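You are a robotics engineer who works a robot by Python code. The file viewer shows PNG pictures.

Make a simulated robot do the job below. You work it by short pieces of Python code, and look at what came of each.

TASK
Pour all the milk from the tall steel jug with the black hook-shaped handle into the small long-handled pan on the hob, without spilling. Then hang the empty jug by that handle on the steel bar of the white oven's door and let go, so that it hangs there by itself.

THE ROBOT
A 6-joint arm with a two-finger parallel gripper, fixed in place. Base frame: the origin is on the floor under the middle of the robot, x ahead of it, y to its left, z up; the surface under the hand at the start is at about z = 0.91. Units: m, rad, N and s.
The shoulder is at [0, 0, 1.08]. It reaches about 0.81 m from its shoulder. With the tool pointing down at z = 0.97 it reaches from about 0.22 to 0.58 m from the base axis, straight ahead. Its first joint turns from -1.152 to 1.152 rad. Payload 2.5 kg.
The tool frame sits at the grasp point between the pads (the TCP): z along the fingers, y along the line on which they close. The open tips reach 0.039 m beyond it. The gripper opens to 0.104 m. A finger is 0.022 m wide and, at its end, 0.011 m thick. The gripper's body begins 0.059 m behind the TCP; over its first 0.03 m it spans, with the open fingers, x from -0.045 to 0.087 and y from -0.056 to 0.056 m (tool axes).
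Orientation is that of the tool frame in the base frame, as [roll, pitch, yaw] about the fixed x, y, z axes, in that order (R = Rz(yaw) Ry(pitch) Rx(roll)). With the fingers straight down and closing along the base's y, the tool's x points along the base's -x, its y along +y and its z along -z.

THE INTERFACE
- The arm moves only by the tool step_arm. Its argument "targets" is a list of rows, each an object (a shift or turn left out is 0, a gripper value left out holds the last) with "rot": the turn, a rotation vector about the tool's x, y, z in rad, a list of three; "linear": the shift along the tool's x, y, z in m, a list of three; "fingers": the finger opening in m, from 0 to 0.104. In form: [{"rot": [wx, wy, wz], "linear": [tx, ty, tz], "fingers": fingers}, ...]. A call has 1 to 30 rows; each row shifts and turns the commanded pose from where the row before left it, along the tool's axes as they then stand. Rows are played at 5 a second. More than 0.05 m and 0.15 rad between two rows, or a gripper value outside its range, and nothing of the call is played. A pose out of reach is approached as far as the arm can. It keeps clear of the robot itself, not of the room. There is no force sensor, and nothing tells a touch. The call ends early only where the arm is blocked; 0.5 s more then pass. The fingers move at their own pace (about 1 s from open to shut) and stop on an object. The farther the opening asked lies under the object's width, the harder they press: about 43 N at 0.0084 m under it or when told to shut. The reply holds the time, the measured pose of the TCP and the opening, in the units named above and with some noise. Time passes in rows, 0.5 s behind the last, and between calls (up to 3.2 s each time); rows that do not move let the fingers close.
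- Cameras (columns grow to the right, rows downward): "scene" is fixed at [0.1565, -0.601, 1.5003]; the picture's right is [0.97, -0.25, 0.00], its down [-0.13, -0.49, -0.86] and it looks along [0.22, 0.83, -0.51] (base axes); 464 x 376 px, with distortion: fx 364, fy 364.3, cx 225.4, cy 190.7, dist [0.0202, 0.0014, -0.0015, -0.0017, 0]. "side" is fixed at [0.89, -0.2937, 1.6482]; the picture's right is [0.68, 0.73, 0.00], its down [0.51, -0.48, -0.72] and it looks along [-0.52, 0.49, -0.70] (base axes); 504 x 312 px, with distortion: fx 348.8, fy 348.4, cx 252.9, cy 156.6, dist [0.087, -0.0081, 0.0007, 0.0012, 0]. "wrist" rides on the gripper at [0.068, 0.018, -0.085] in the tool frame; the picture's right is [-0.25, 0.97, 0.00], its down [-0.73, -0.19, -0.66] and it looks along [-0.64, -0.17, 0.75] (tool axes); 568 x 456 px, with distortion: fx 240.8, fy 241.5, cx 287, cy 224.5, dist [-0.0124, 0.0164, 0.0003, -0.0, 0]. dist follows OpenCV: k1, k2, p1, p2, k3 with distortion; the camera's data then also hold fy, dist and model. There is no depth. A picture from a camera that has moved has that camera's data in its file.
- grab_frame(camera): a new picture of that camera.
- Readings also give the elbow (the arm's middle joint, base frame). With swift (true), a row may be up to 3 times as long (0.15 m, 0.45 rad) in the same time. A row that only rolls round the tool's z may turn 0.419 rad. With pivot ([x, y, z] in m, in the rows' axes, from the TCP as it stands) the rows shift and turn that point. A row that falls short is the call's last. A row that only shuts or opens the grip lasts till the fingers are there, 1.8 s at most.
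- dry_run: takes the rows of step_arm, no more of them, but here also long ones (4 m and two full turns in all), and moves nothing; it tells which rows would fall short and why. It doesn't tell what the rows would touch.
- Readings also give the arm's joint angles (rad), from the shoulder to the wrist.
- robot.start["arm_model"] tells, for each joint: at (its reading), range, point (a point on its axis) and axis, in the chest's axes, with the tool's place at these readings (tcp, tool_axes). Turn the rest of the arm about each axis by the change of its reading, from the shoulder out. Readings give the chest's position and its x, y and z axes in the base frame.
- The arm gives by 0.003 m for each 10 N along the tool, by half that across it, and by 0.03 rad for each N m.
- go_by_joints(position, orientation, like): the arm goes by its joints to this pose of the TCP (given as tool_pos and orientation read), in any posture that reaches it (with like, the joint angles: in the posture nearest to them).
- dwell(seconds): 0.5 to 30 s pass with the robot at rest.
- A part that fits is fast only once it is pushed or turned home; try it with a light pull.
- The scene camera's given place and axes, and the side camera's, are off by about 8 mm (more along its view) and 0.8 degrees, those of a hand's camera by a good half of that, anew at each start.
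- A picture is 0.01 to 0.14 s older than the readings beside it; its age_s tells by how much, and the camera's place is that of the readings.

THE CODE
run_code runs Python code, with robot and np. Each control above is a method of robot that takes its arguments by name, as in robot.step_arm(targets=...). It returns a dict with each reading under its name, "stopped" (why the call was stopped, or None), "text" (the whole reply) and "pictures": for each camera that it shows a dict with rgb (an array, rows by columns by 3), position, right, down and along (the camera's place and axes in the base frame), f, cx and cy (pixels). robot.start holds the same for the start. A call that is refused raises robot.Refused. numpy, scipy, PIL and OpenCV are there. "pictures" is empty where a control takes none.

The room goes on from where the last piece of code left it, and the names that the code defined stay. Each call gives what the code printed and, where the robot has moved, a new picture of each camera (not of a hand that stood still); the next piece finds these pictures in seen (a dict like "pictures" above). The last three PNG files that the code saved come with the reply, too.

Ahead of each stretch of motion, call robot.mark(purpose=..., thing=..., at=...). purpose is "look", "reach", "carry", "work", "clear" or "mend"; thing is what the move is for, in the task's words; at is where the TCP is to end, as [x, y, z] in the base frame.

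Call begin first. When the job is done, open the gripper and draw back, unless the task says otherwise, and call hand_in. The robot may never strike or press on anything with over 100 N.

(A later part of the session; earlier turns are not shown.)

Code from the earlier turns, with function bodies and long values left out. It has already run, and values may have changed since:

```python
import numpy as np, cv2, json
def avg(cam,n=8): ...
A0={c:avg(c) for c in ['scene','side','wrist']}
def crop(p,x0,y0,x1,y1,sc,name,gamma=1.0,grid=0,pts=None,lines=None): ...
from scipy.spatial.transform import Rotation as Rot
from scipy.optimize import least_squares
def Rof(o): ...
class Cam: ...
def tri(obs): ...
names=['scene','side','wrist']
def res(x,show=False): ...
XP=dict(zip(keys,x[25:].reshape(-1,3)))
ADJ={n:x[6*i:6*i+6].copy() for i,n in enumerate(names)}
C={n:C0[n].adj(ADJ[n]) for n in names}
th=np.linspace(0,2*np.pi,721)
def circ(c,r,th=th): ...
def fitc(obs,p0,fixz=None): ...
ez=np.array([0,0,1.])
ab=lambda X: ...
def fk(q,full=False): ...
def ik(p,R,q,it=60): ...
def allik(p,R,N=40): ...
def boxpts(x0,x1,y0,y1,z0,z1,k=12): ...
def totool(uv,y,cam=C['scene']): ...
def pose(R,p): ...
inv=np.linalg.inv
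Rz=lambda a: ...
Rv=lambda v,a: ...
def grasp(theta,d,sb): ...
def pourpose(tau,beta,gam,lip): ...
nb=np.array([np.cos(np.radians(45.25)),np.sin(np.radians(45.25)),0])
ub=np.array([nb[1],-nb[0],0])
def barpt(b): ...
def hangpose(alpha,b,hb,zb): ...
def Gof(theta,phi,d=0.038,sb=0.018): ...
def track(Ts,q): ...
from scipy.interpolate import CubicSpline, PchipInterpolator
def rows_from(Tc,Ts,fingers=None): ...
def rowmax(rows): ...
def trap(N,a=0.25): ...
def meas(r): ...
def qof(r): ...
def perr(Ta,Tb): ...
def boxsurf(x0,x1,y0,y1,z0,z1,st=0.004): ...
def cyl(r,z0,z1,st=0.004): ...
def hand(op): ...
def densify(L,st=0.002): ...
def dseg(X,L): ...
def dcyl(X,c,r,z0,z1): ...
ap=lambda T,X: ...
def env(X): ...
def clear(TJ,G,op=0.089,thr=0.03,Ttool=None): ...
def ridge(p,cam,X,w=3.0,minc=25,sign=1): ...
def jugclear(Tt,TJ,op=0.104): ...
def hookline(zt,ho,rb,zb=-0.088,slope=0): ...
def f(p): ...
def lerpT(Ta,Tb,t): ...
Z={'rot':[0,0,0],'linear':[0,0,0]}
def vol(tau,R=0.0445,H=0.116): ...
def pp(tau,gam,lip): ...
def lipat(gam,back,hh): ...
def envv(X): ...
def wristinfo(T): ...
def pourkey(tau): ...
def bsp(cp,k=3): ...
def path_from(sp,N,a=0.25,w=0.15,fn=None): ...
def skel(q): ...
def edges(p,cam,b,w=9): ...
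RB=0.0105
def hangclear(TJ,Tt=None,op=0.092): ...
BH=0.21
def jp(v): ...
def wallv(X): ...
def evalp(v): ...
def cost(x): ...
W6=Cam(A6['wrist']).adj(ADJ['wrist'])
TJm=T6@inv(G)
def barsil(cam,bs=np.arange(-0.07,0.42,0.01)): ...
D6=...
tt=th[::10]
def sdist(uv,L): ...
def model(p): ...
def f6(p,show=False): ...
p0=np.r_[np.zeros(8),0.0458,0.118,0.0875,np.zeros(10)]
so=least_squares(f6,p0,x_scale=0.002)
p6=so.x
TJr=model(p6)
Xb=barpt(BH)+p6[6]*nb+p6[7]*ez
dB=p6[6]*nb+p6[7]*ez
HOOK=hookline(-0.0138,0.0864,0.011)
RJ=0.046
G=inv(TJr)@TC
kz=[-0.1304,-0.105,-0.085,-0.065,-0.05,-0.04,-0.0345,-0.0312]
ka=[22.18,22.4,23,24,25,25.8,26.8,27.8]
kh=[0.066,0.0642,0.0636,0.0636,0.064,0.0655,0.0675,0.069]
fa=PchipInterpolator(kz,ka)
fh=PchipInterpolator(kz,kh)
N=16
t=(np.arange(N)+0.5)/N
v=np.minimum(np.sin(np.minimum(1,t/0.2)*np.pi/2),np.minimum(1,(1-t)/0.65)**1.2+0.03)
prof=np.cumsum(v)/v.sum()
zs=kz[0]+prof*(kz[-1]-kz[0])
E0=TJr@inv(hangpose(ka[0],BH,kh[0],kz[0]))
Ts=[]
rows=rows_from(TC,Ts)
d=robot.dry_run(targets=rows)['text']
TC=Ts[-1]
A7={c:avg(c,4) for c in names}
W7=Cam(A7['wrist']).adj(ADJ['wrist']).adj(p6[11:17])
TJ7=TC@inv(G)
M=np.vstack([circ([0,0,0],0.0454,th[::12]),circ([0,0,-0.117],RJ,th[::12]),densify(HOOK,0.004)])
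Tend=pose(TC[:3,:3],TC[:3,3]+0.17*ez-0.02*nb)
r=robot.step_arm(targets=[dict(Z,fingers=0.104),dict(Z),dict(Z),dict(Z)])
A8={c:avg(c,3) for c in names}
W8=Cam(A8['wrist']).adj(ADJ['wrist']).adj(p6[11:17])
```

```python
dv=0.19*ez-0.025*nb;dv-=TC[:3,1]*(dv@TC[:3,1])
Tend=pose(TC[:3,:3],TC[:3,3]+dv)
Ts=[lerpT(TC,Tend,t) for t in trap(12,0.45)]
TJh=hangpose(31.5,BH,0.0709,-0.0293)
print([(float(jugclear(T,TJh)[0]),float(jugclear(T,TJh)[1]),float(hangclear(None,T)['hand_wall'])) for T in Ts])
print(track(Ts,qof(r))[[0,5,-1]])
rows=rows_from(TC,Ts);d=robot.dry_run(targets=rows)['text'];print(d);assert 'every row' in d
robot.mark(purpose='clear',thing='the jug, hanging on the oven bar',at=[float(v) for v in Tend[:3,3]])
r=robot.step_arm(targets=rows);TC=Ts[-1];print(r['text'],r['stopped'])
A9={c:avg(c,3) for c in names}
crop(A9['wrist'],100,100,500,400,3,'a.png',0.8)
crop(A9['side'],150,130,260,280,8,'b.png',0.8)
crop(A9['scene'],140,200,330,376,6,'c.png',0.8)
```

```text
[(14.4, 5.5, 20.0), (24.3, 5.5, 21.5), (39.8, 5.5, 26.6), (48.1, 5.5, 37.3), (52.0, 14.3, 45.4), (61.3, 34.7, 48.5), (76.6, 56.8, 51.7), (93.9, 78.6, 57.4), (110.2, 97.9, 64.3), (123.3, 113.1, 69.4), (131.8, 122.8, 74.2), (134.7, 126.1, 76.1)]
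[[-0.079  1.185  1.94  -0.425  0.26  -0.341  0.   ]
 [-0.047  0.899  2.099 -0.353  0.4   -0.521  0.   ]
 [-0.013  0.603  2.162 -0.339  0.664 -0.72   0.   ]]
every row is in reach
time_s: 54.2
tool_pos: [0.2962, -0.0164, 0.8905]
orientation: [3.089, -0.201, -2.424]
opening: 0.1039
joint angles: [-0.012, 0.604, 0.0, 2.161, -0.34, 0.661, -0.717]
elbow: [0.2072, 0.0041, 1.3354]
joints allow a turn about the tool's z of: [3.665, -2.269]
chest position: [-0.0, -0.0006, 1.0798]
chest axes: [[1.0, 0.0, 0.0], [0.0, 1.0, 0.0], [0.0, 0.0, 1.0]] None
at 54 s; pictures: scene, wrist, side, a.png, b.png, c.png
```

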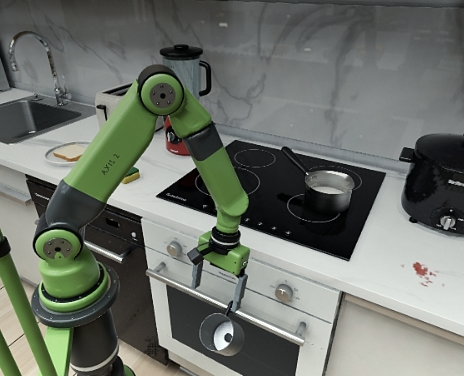

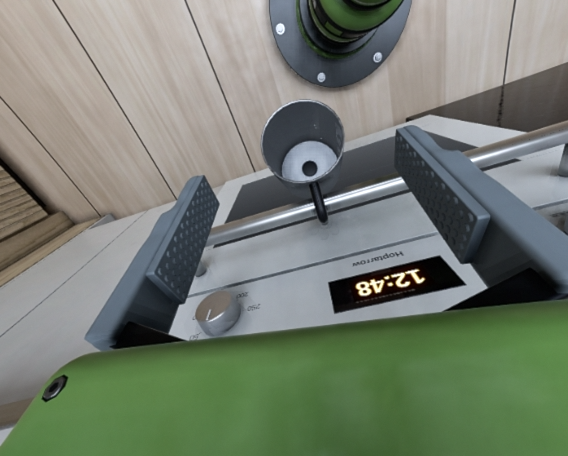

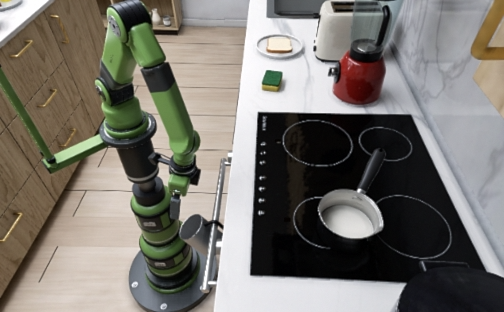

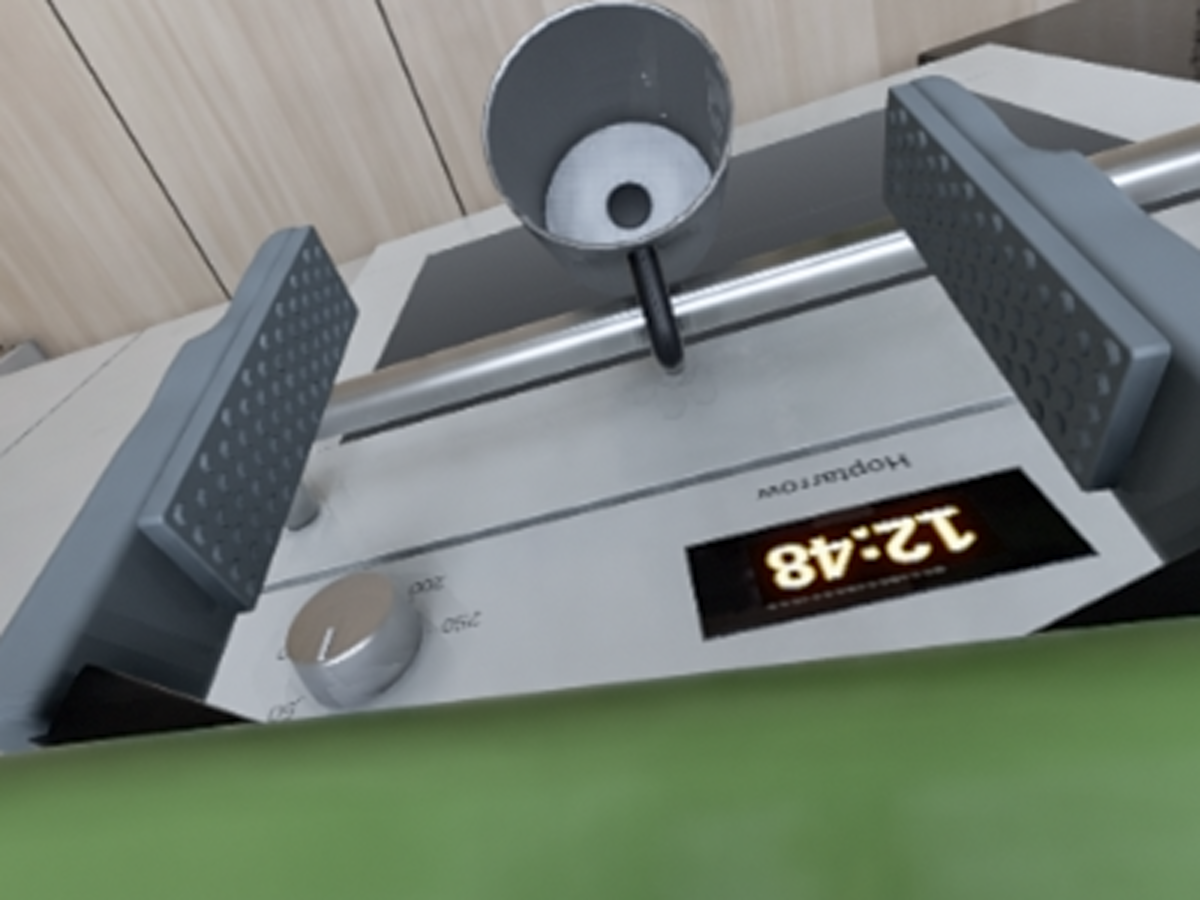

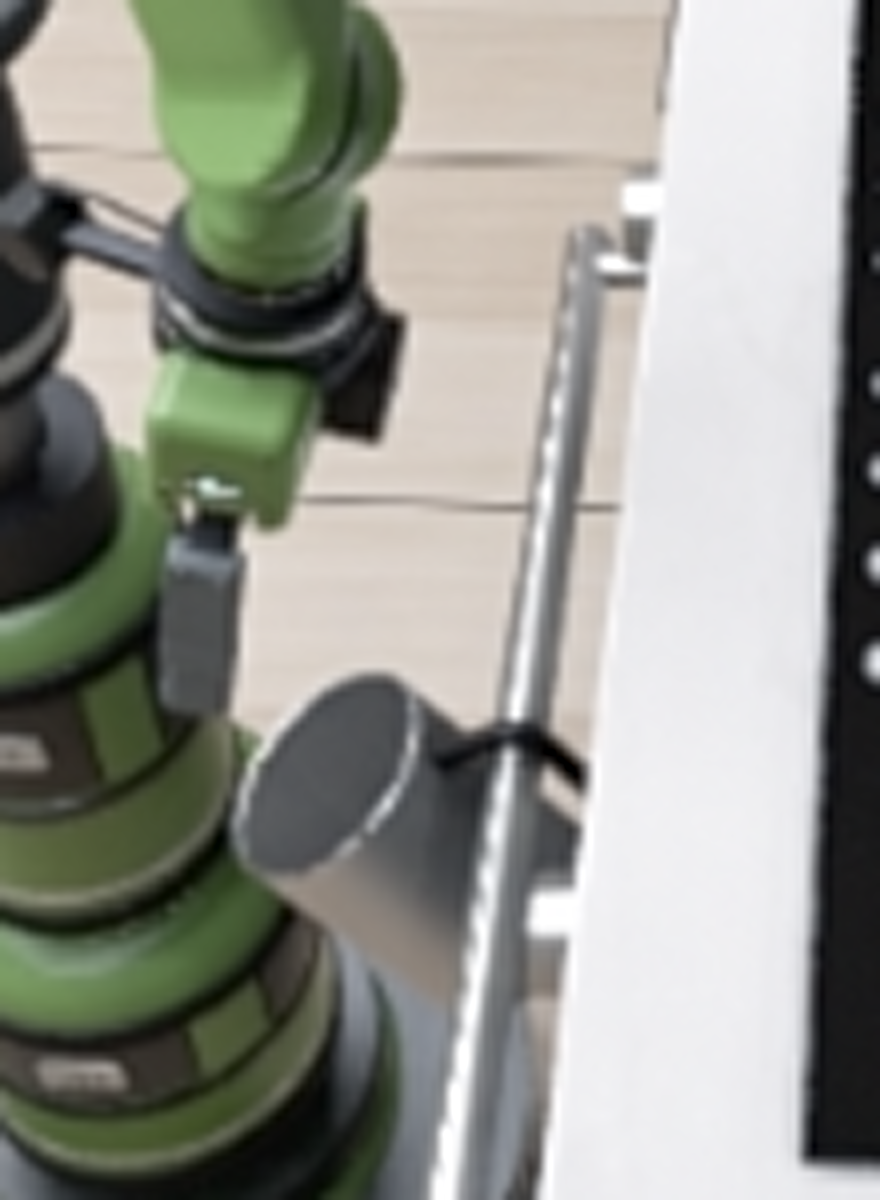

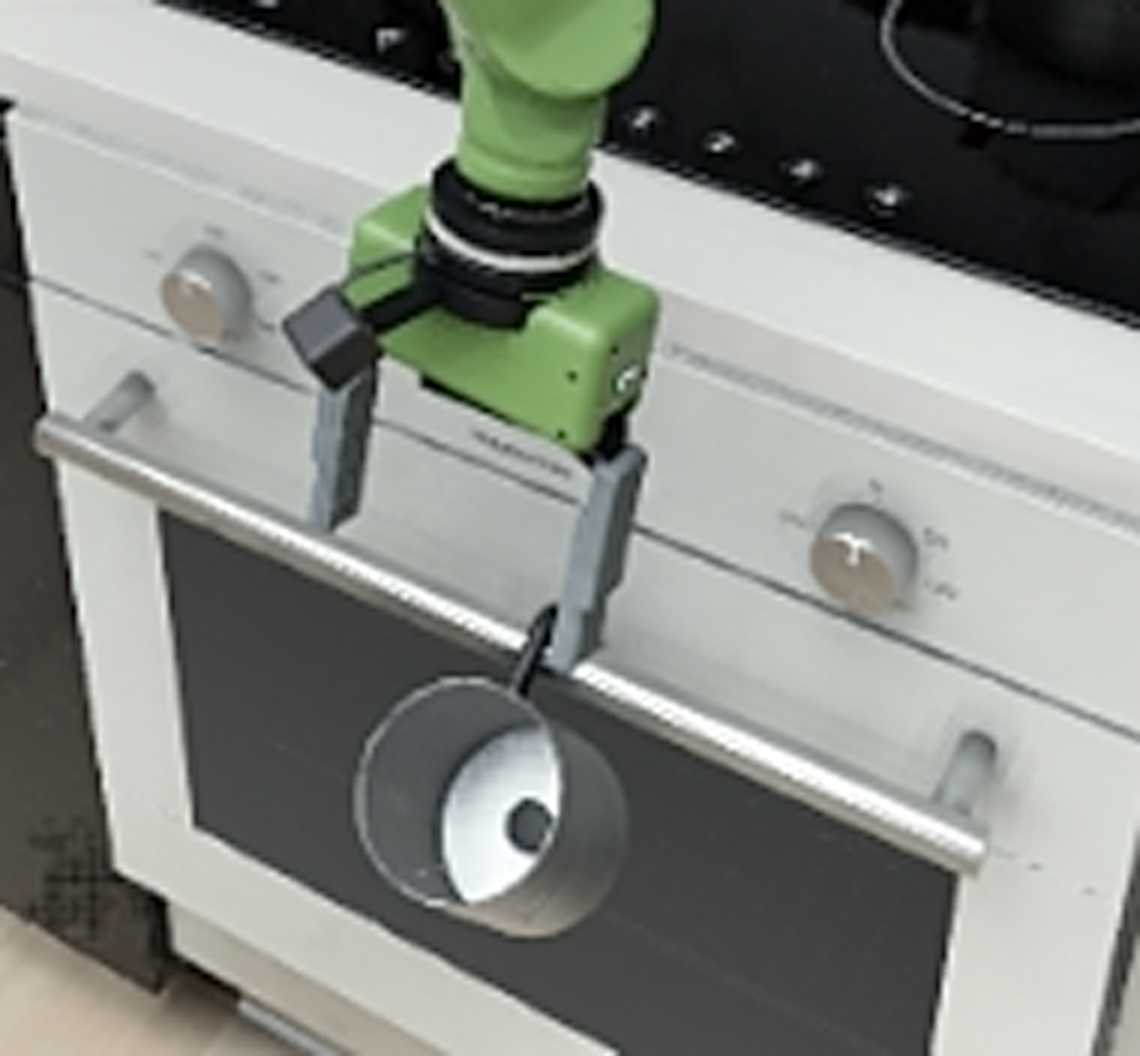

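```python
A10={c:avg(c,5) for c in names}
print('jug region change',np.abs(A10['scene']['rgb'][312:360,195:250]-A9['scene']['rgb'][312:360,195:250]).mean())
crop(np.hstack([A0['side']['rgb'][100:300,235:470],A10['side']['rgb'][100:300,235:470]]),0,0,470,200,3.5,'a.png',0.6)
crop(np.hstack([A0['scene']['rgb'][130:300,240:440],A10['scene']['rgb'][130:300,240:440]]),0,0,400,170,4,'b.png',0.6)
crop(A10['scene'],140,200,330,376,4,'c.png',0.8)
```

```text
jug region change 0.44212962962962954
at 54 s; pictures: a.png, b.png, c.png
```

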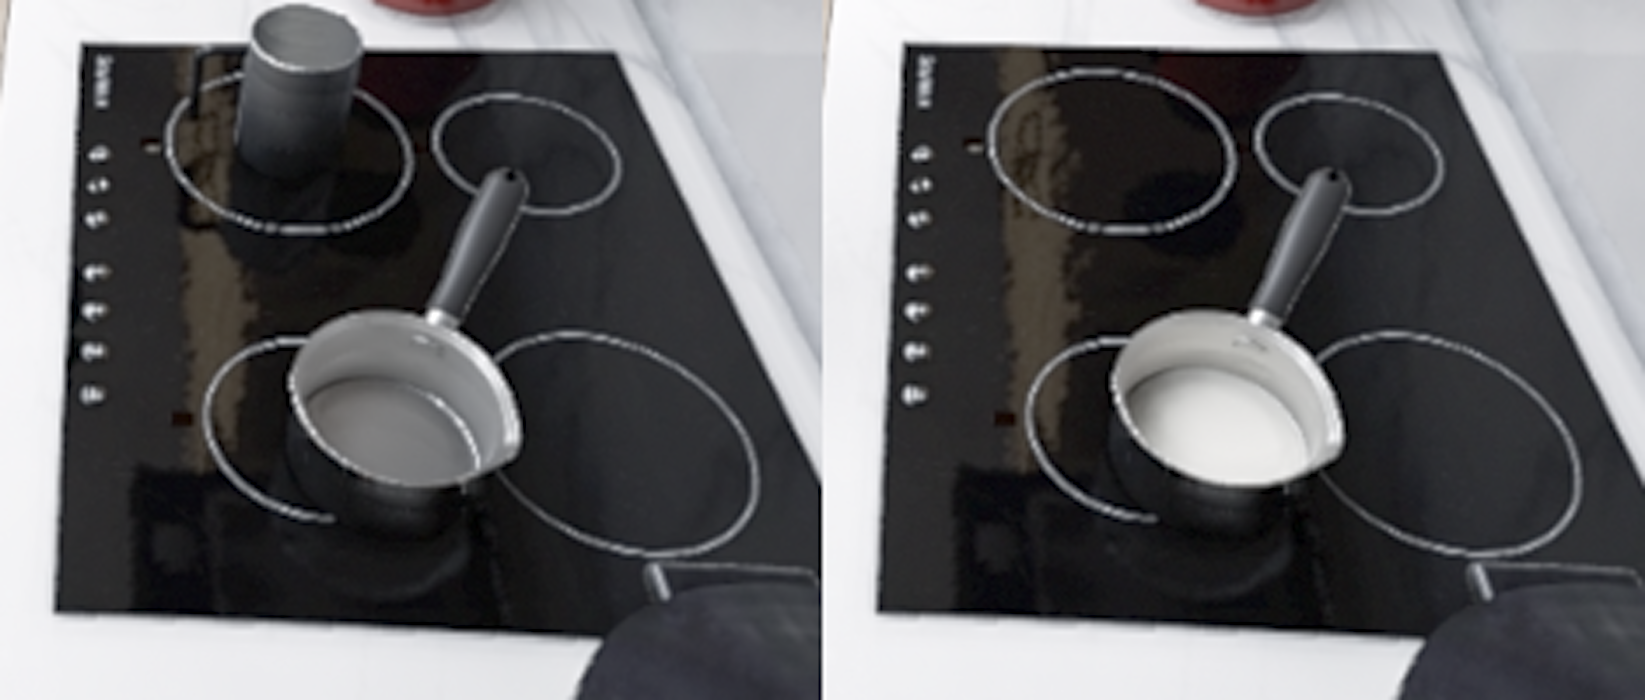

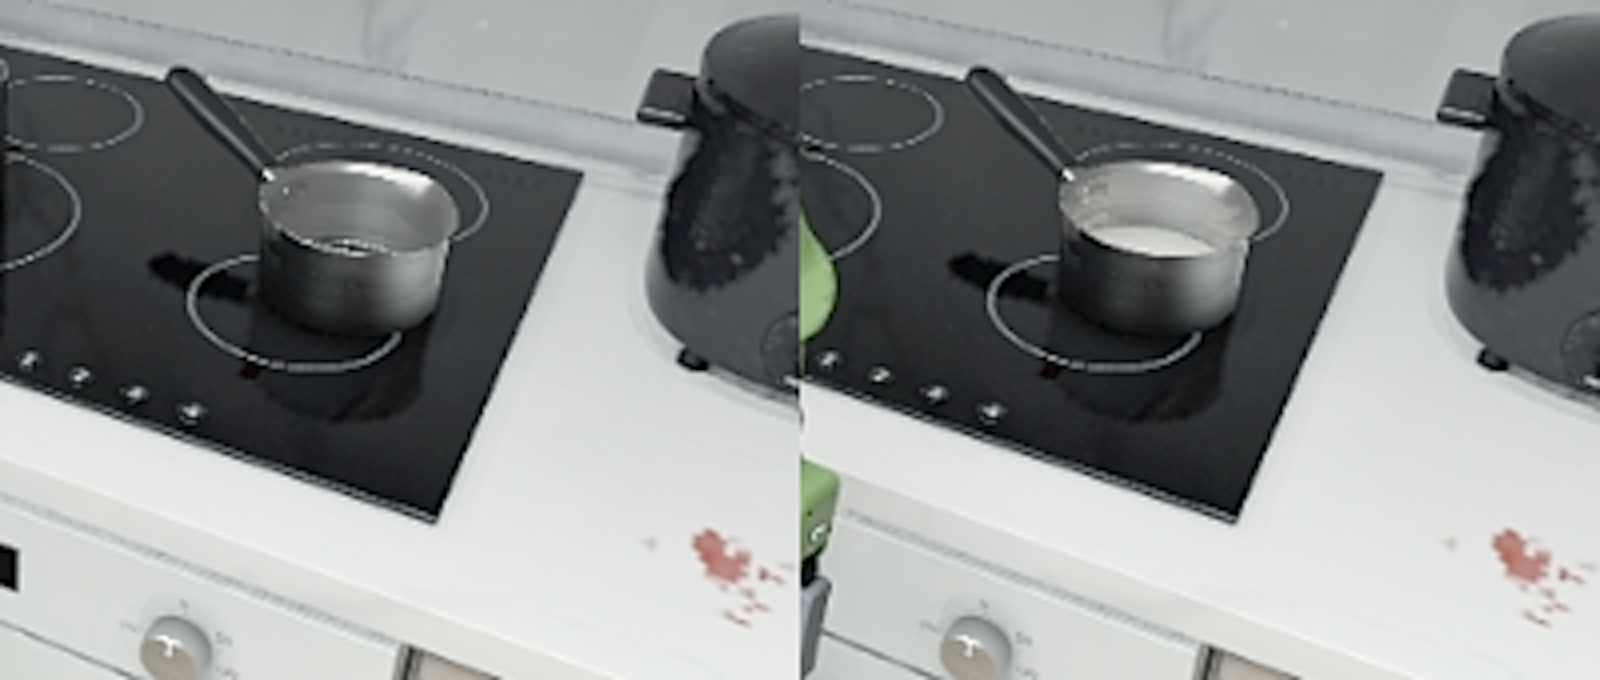

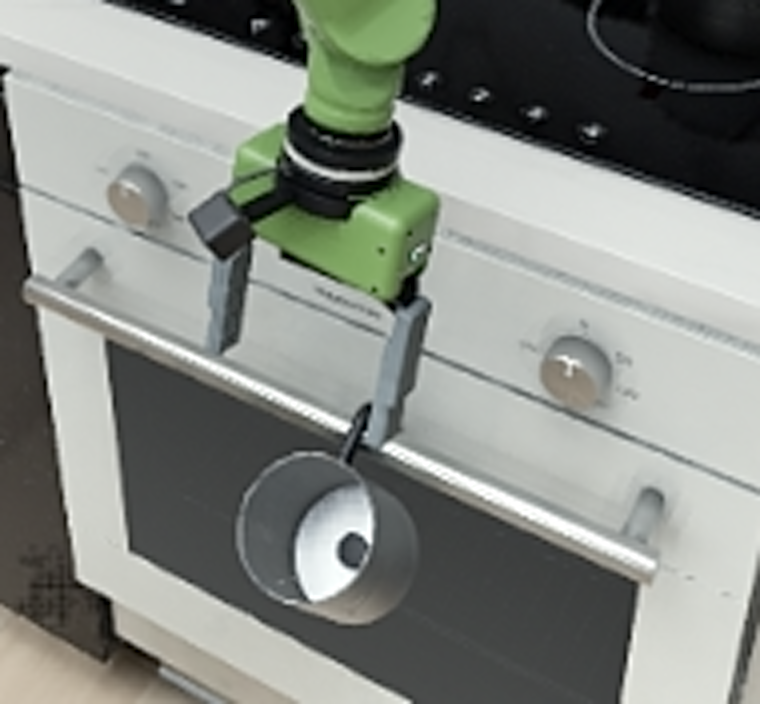

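Request:
hand_in()

```text
Handed in.
```

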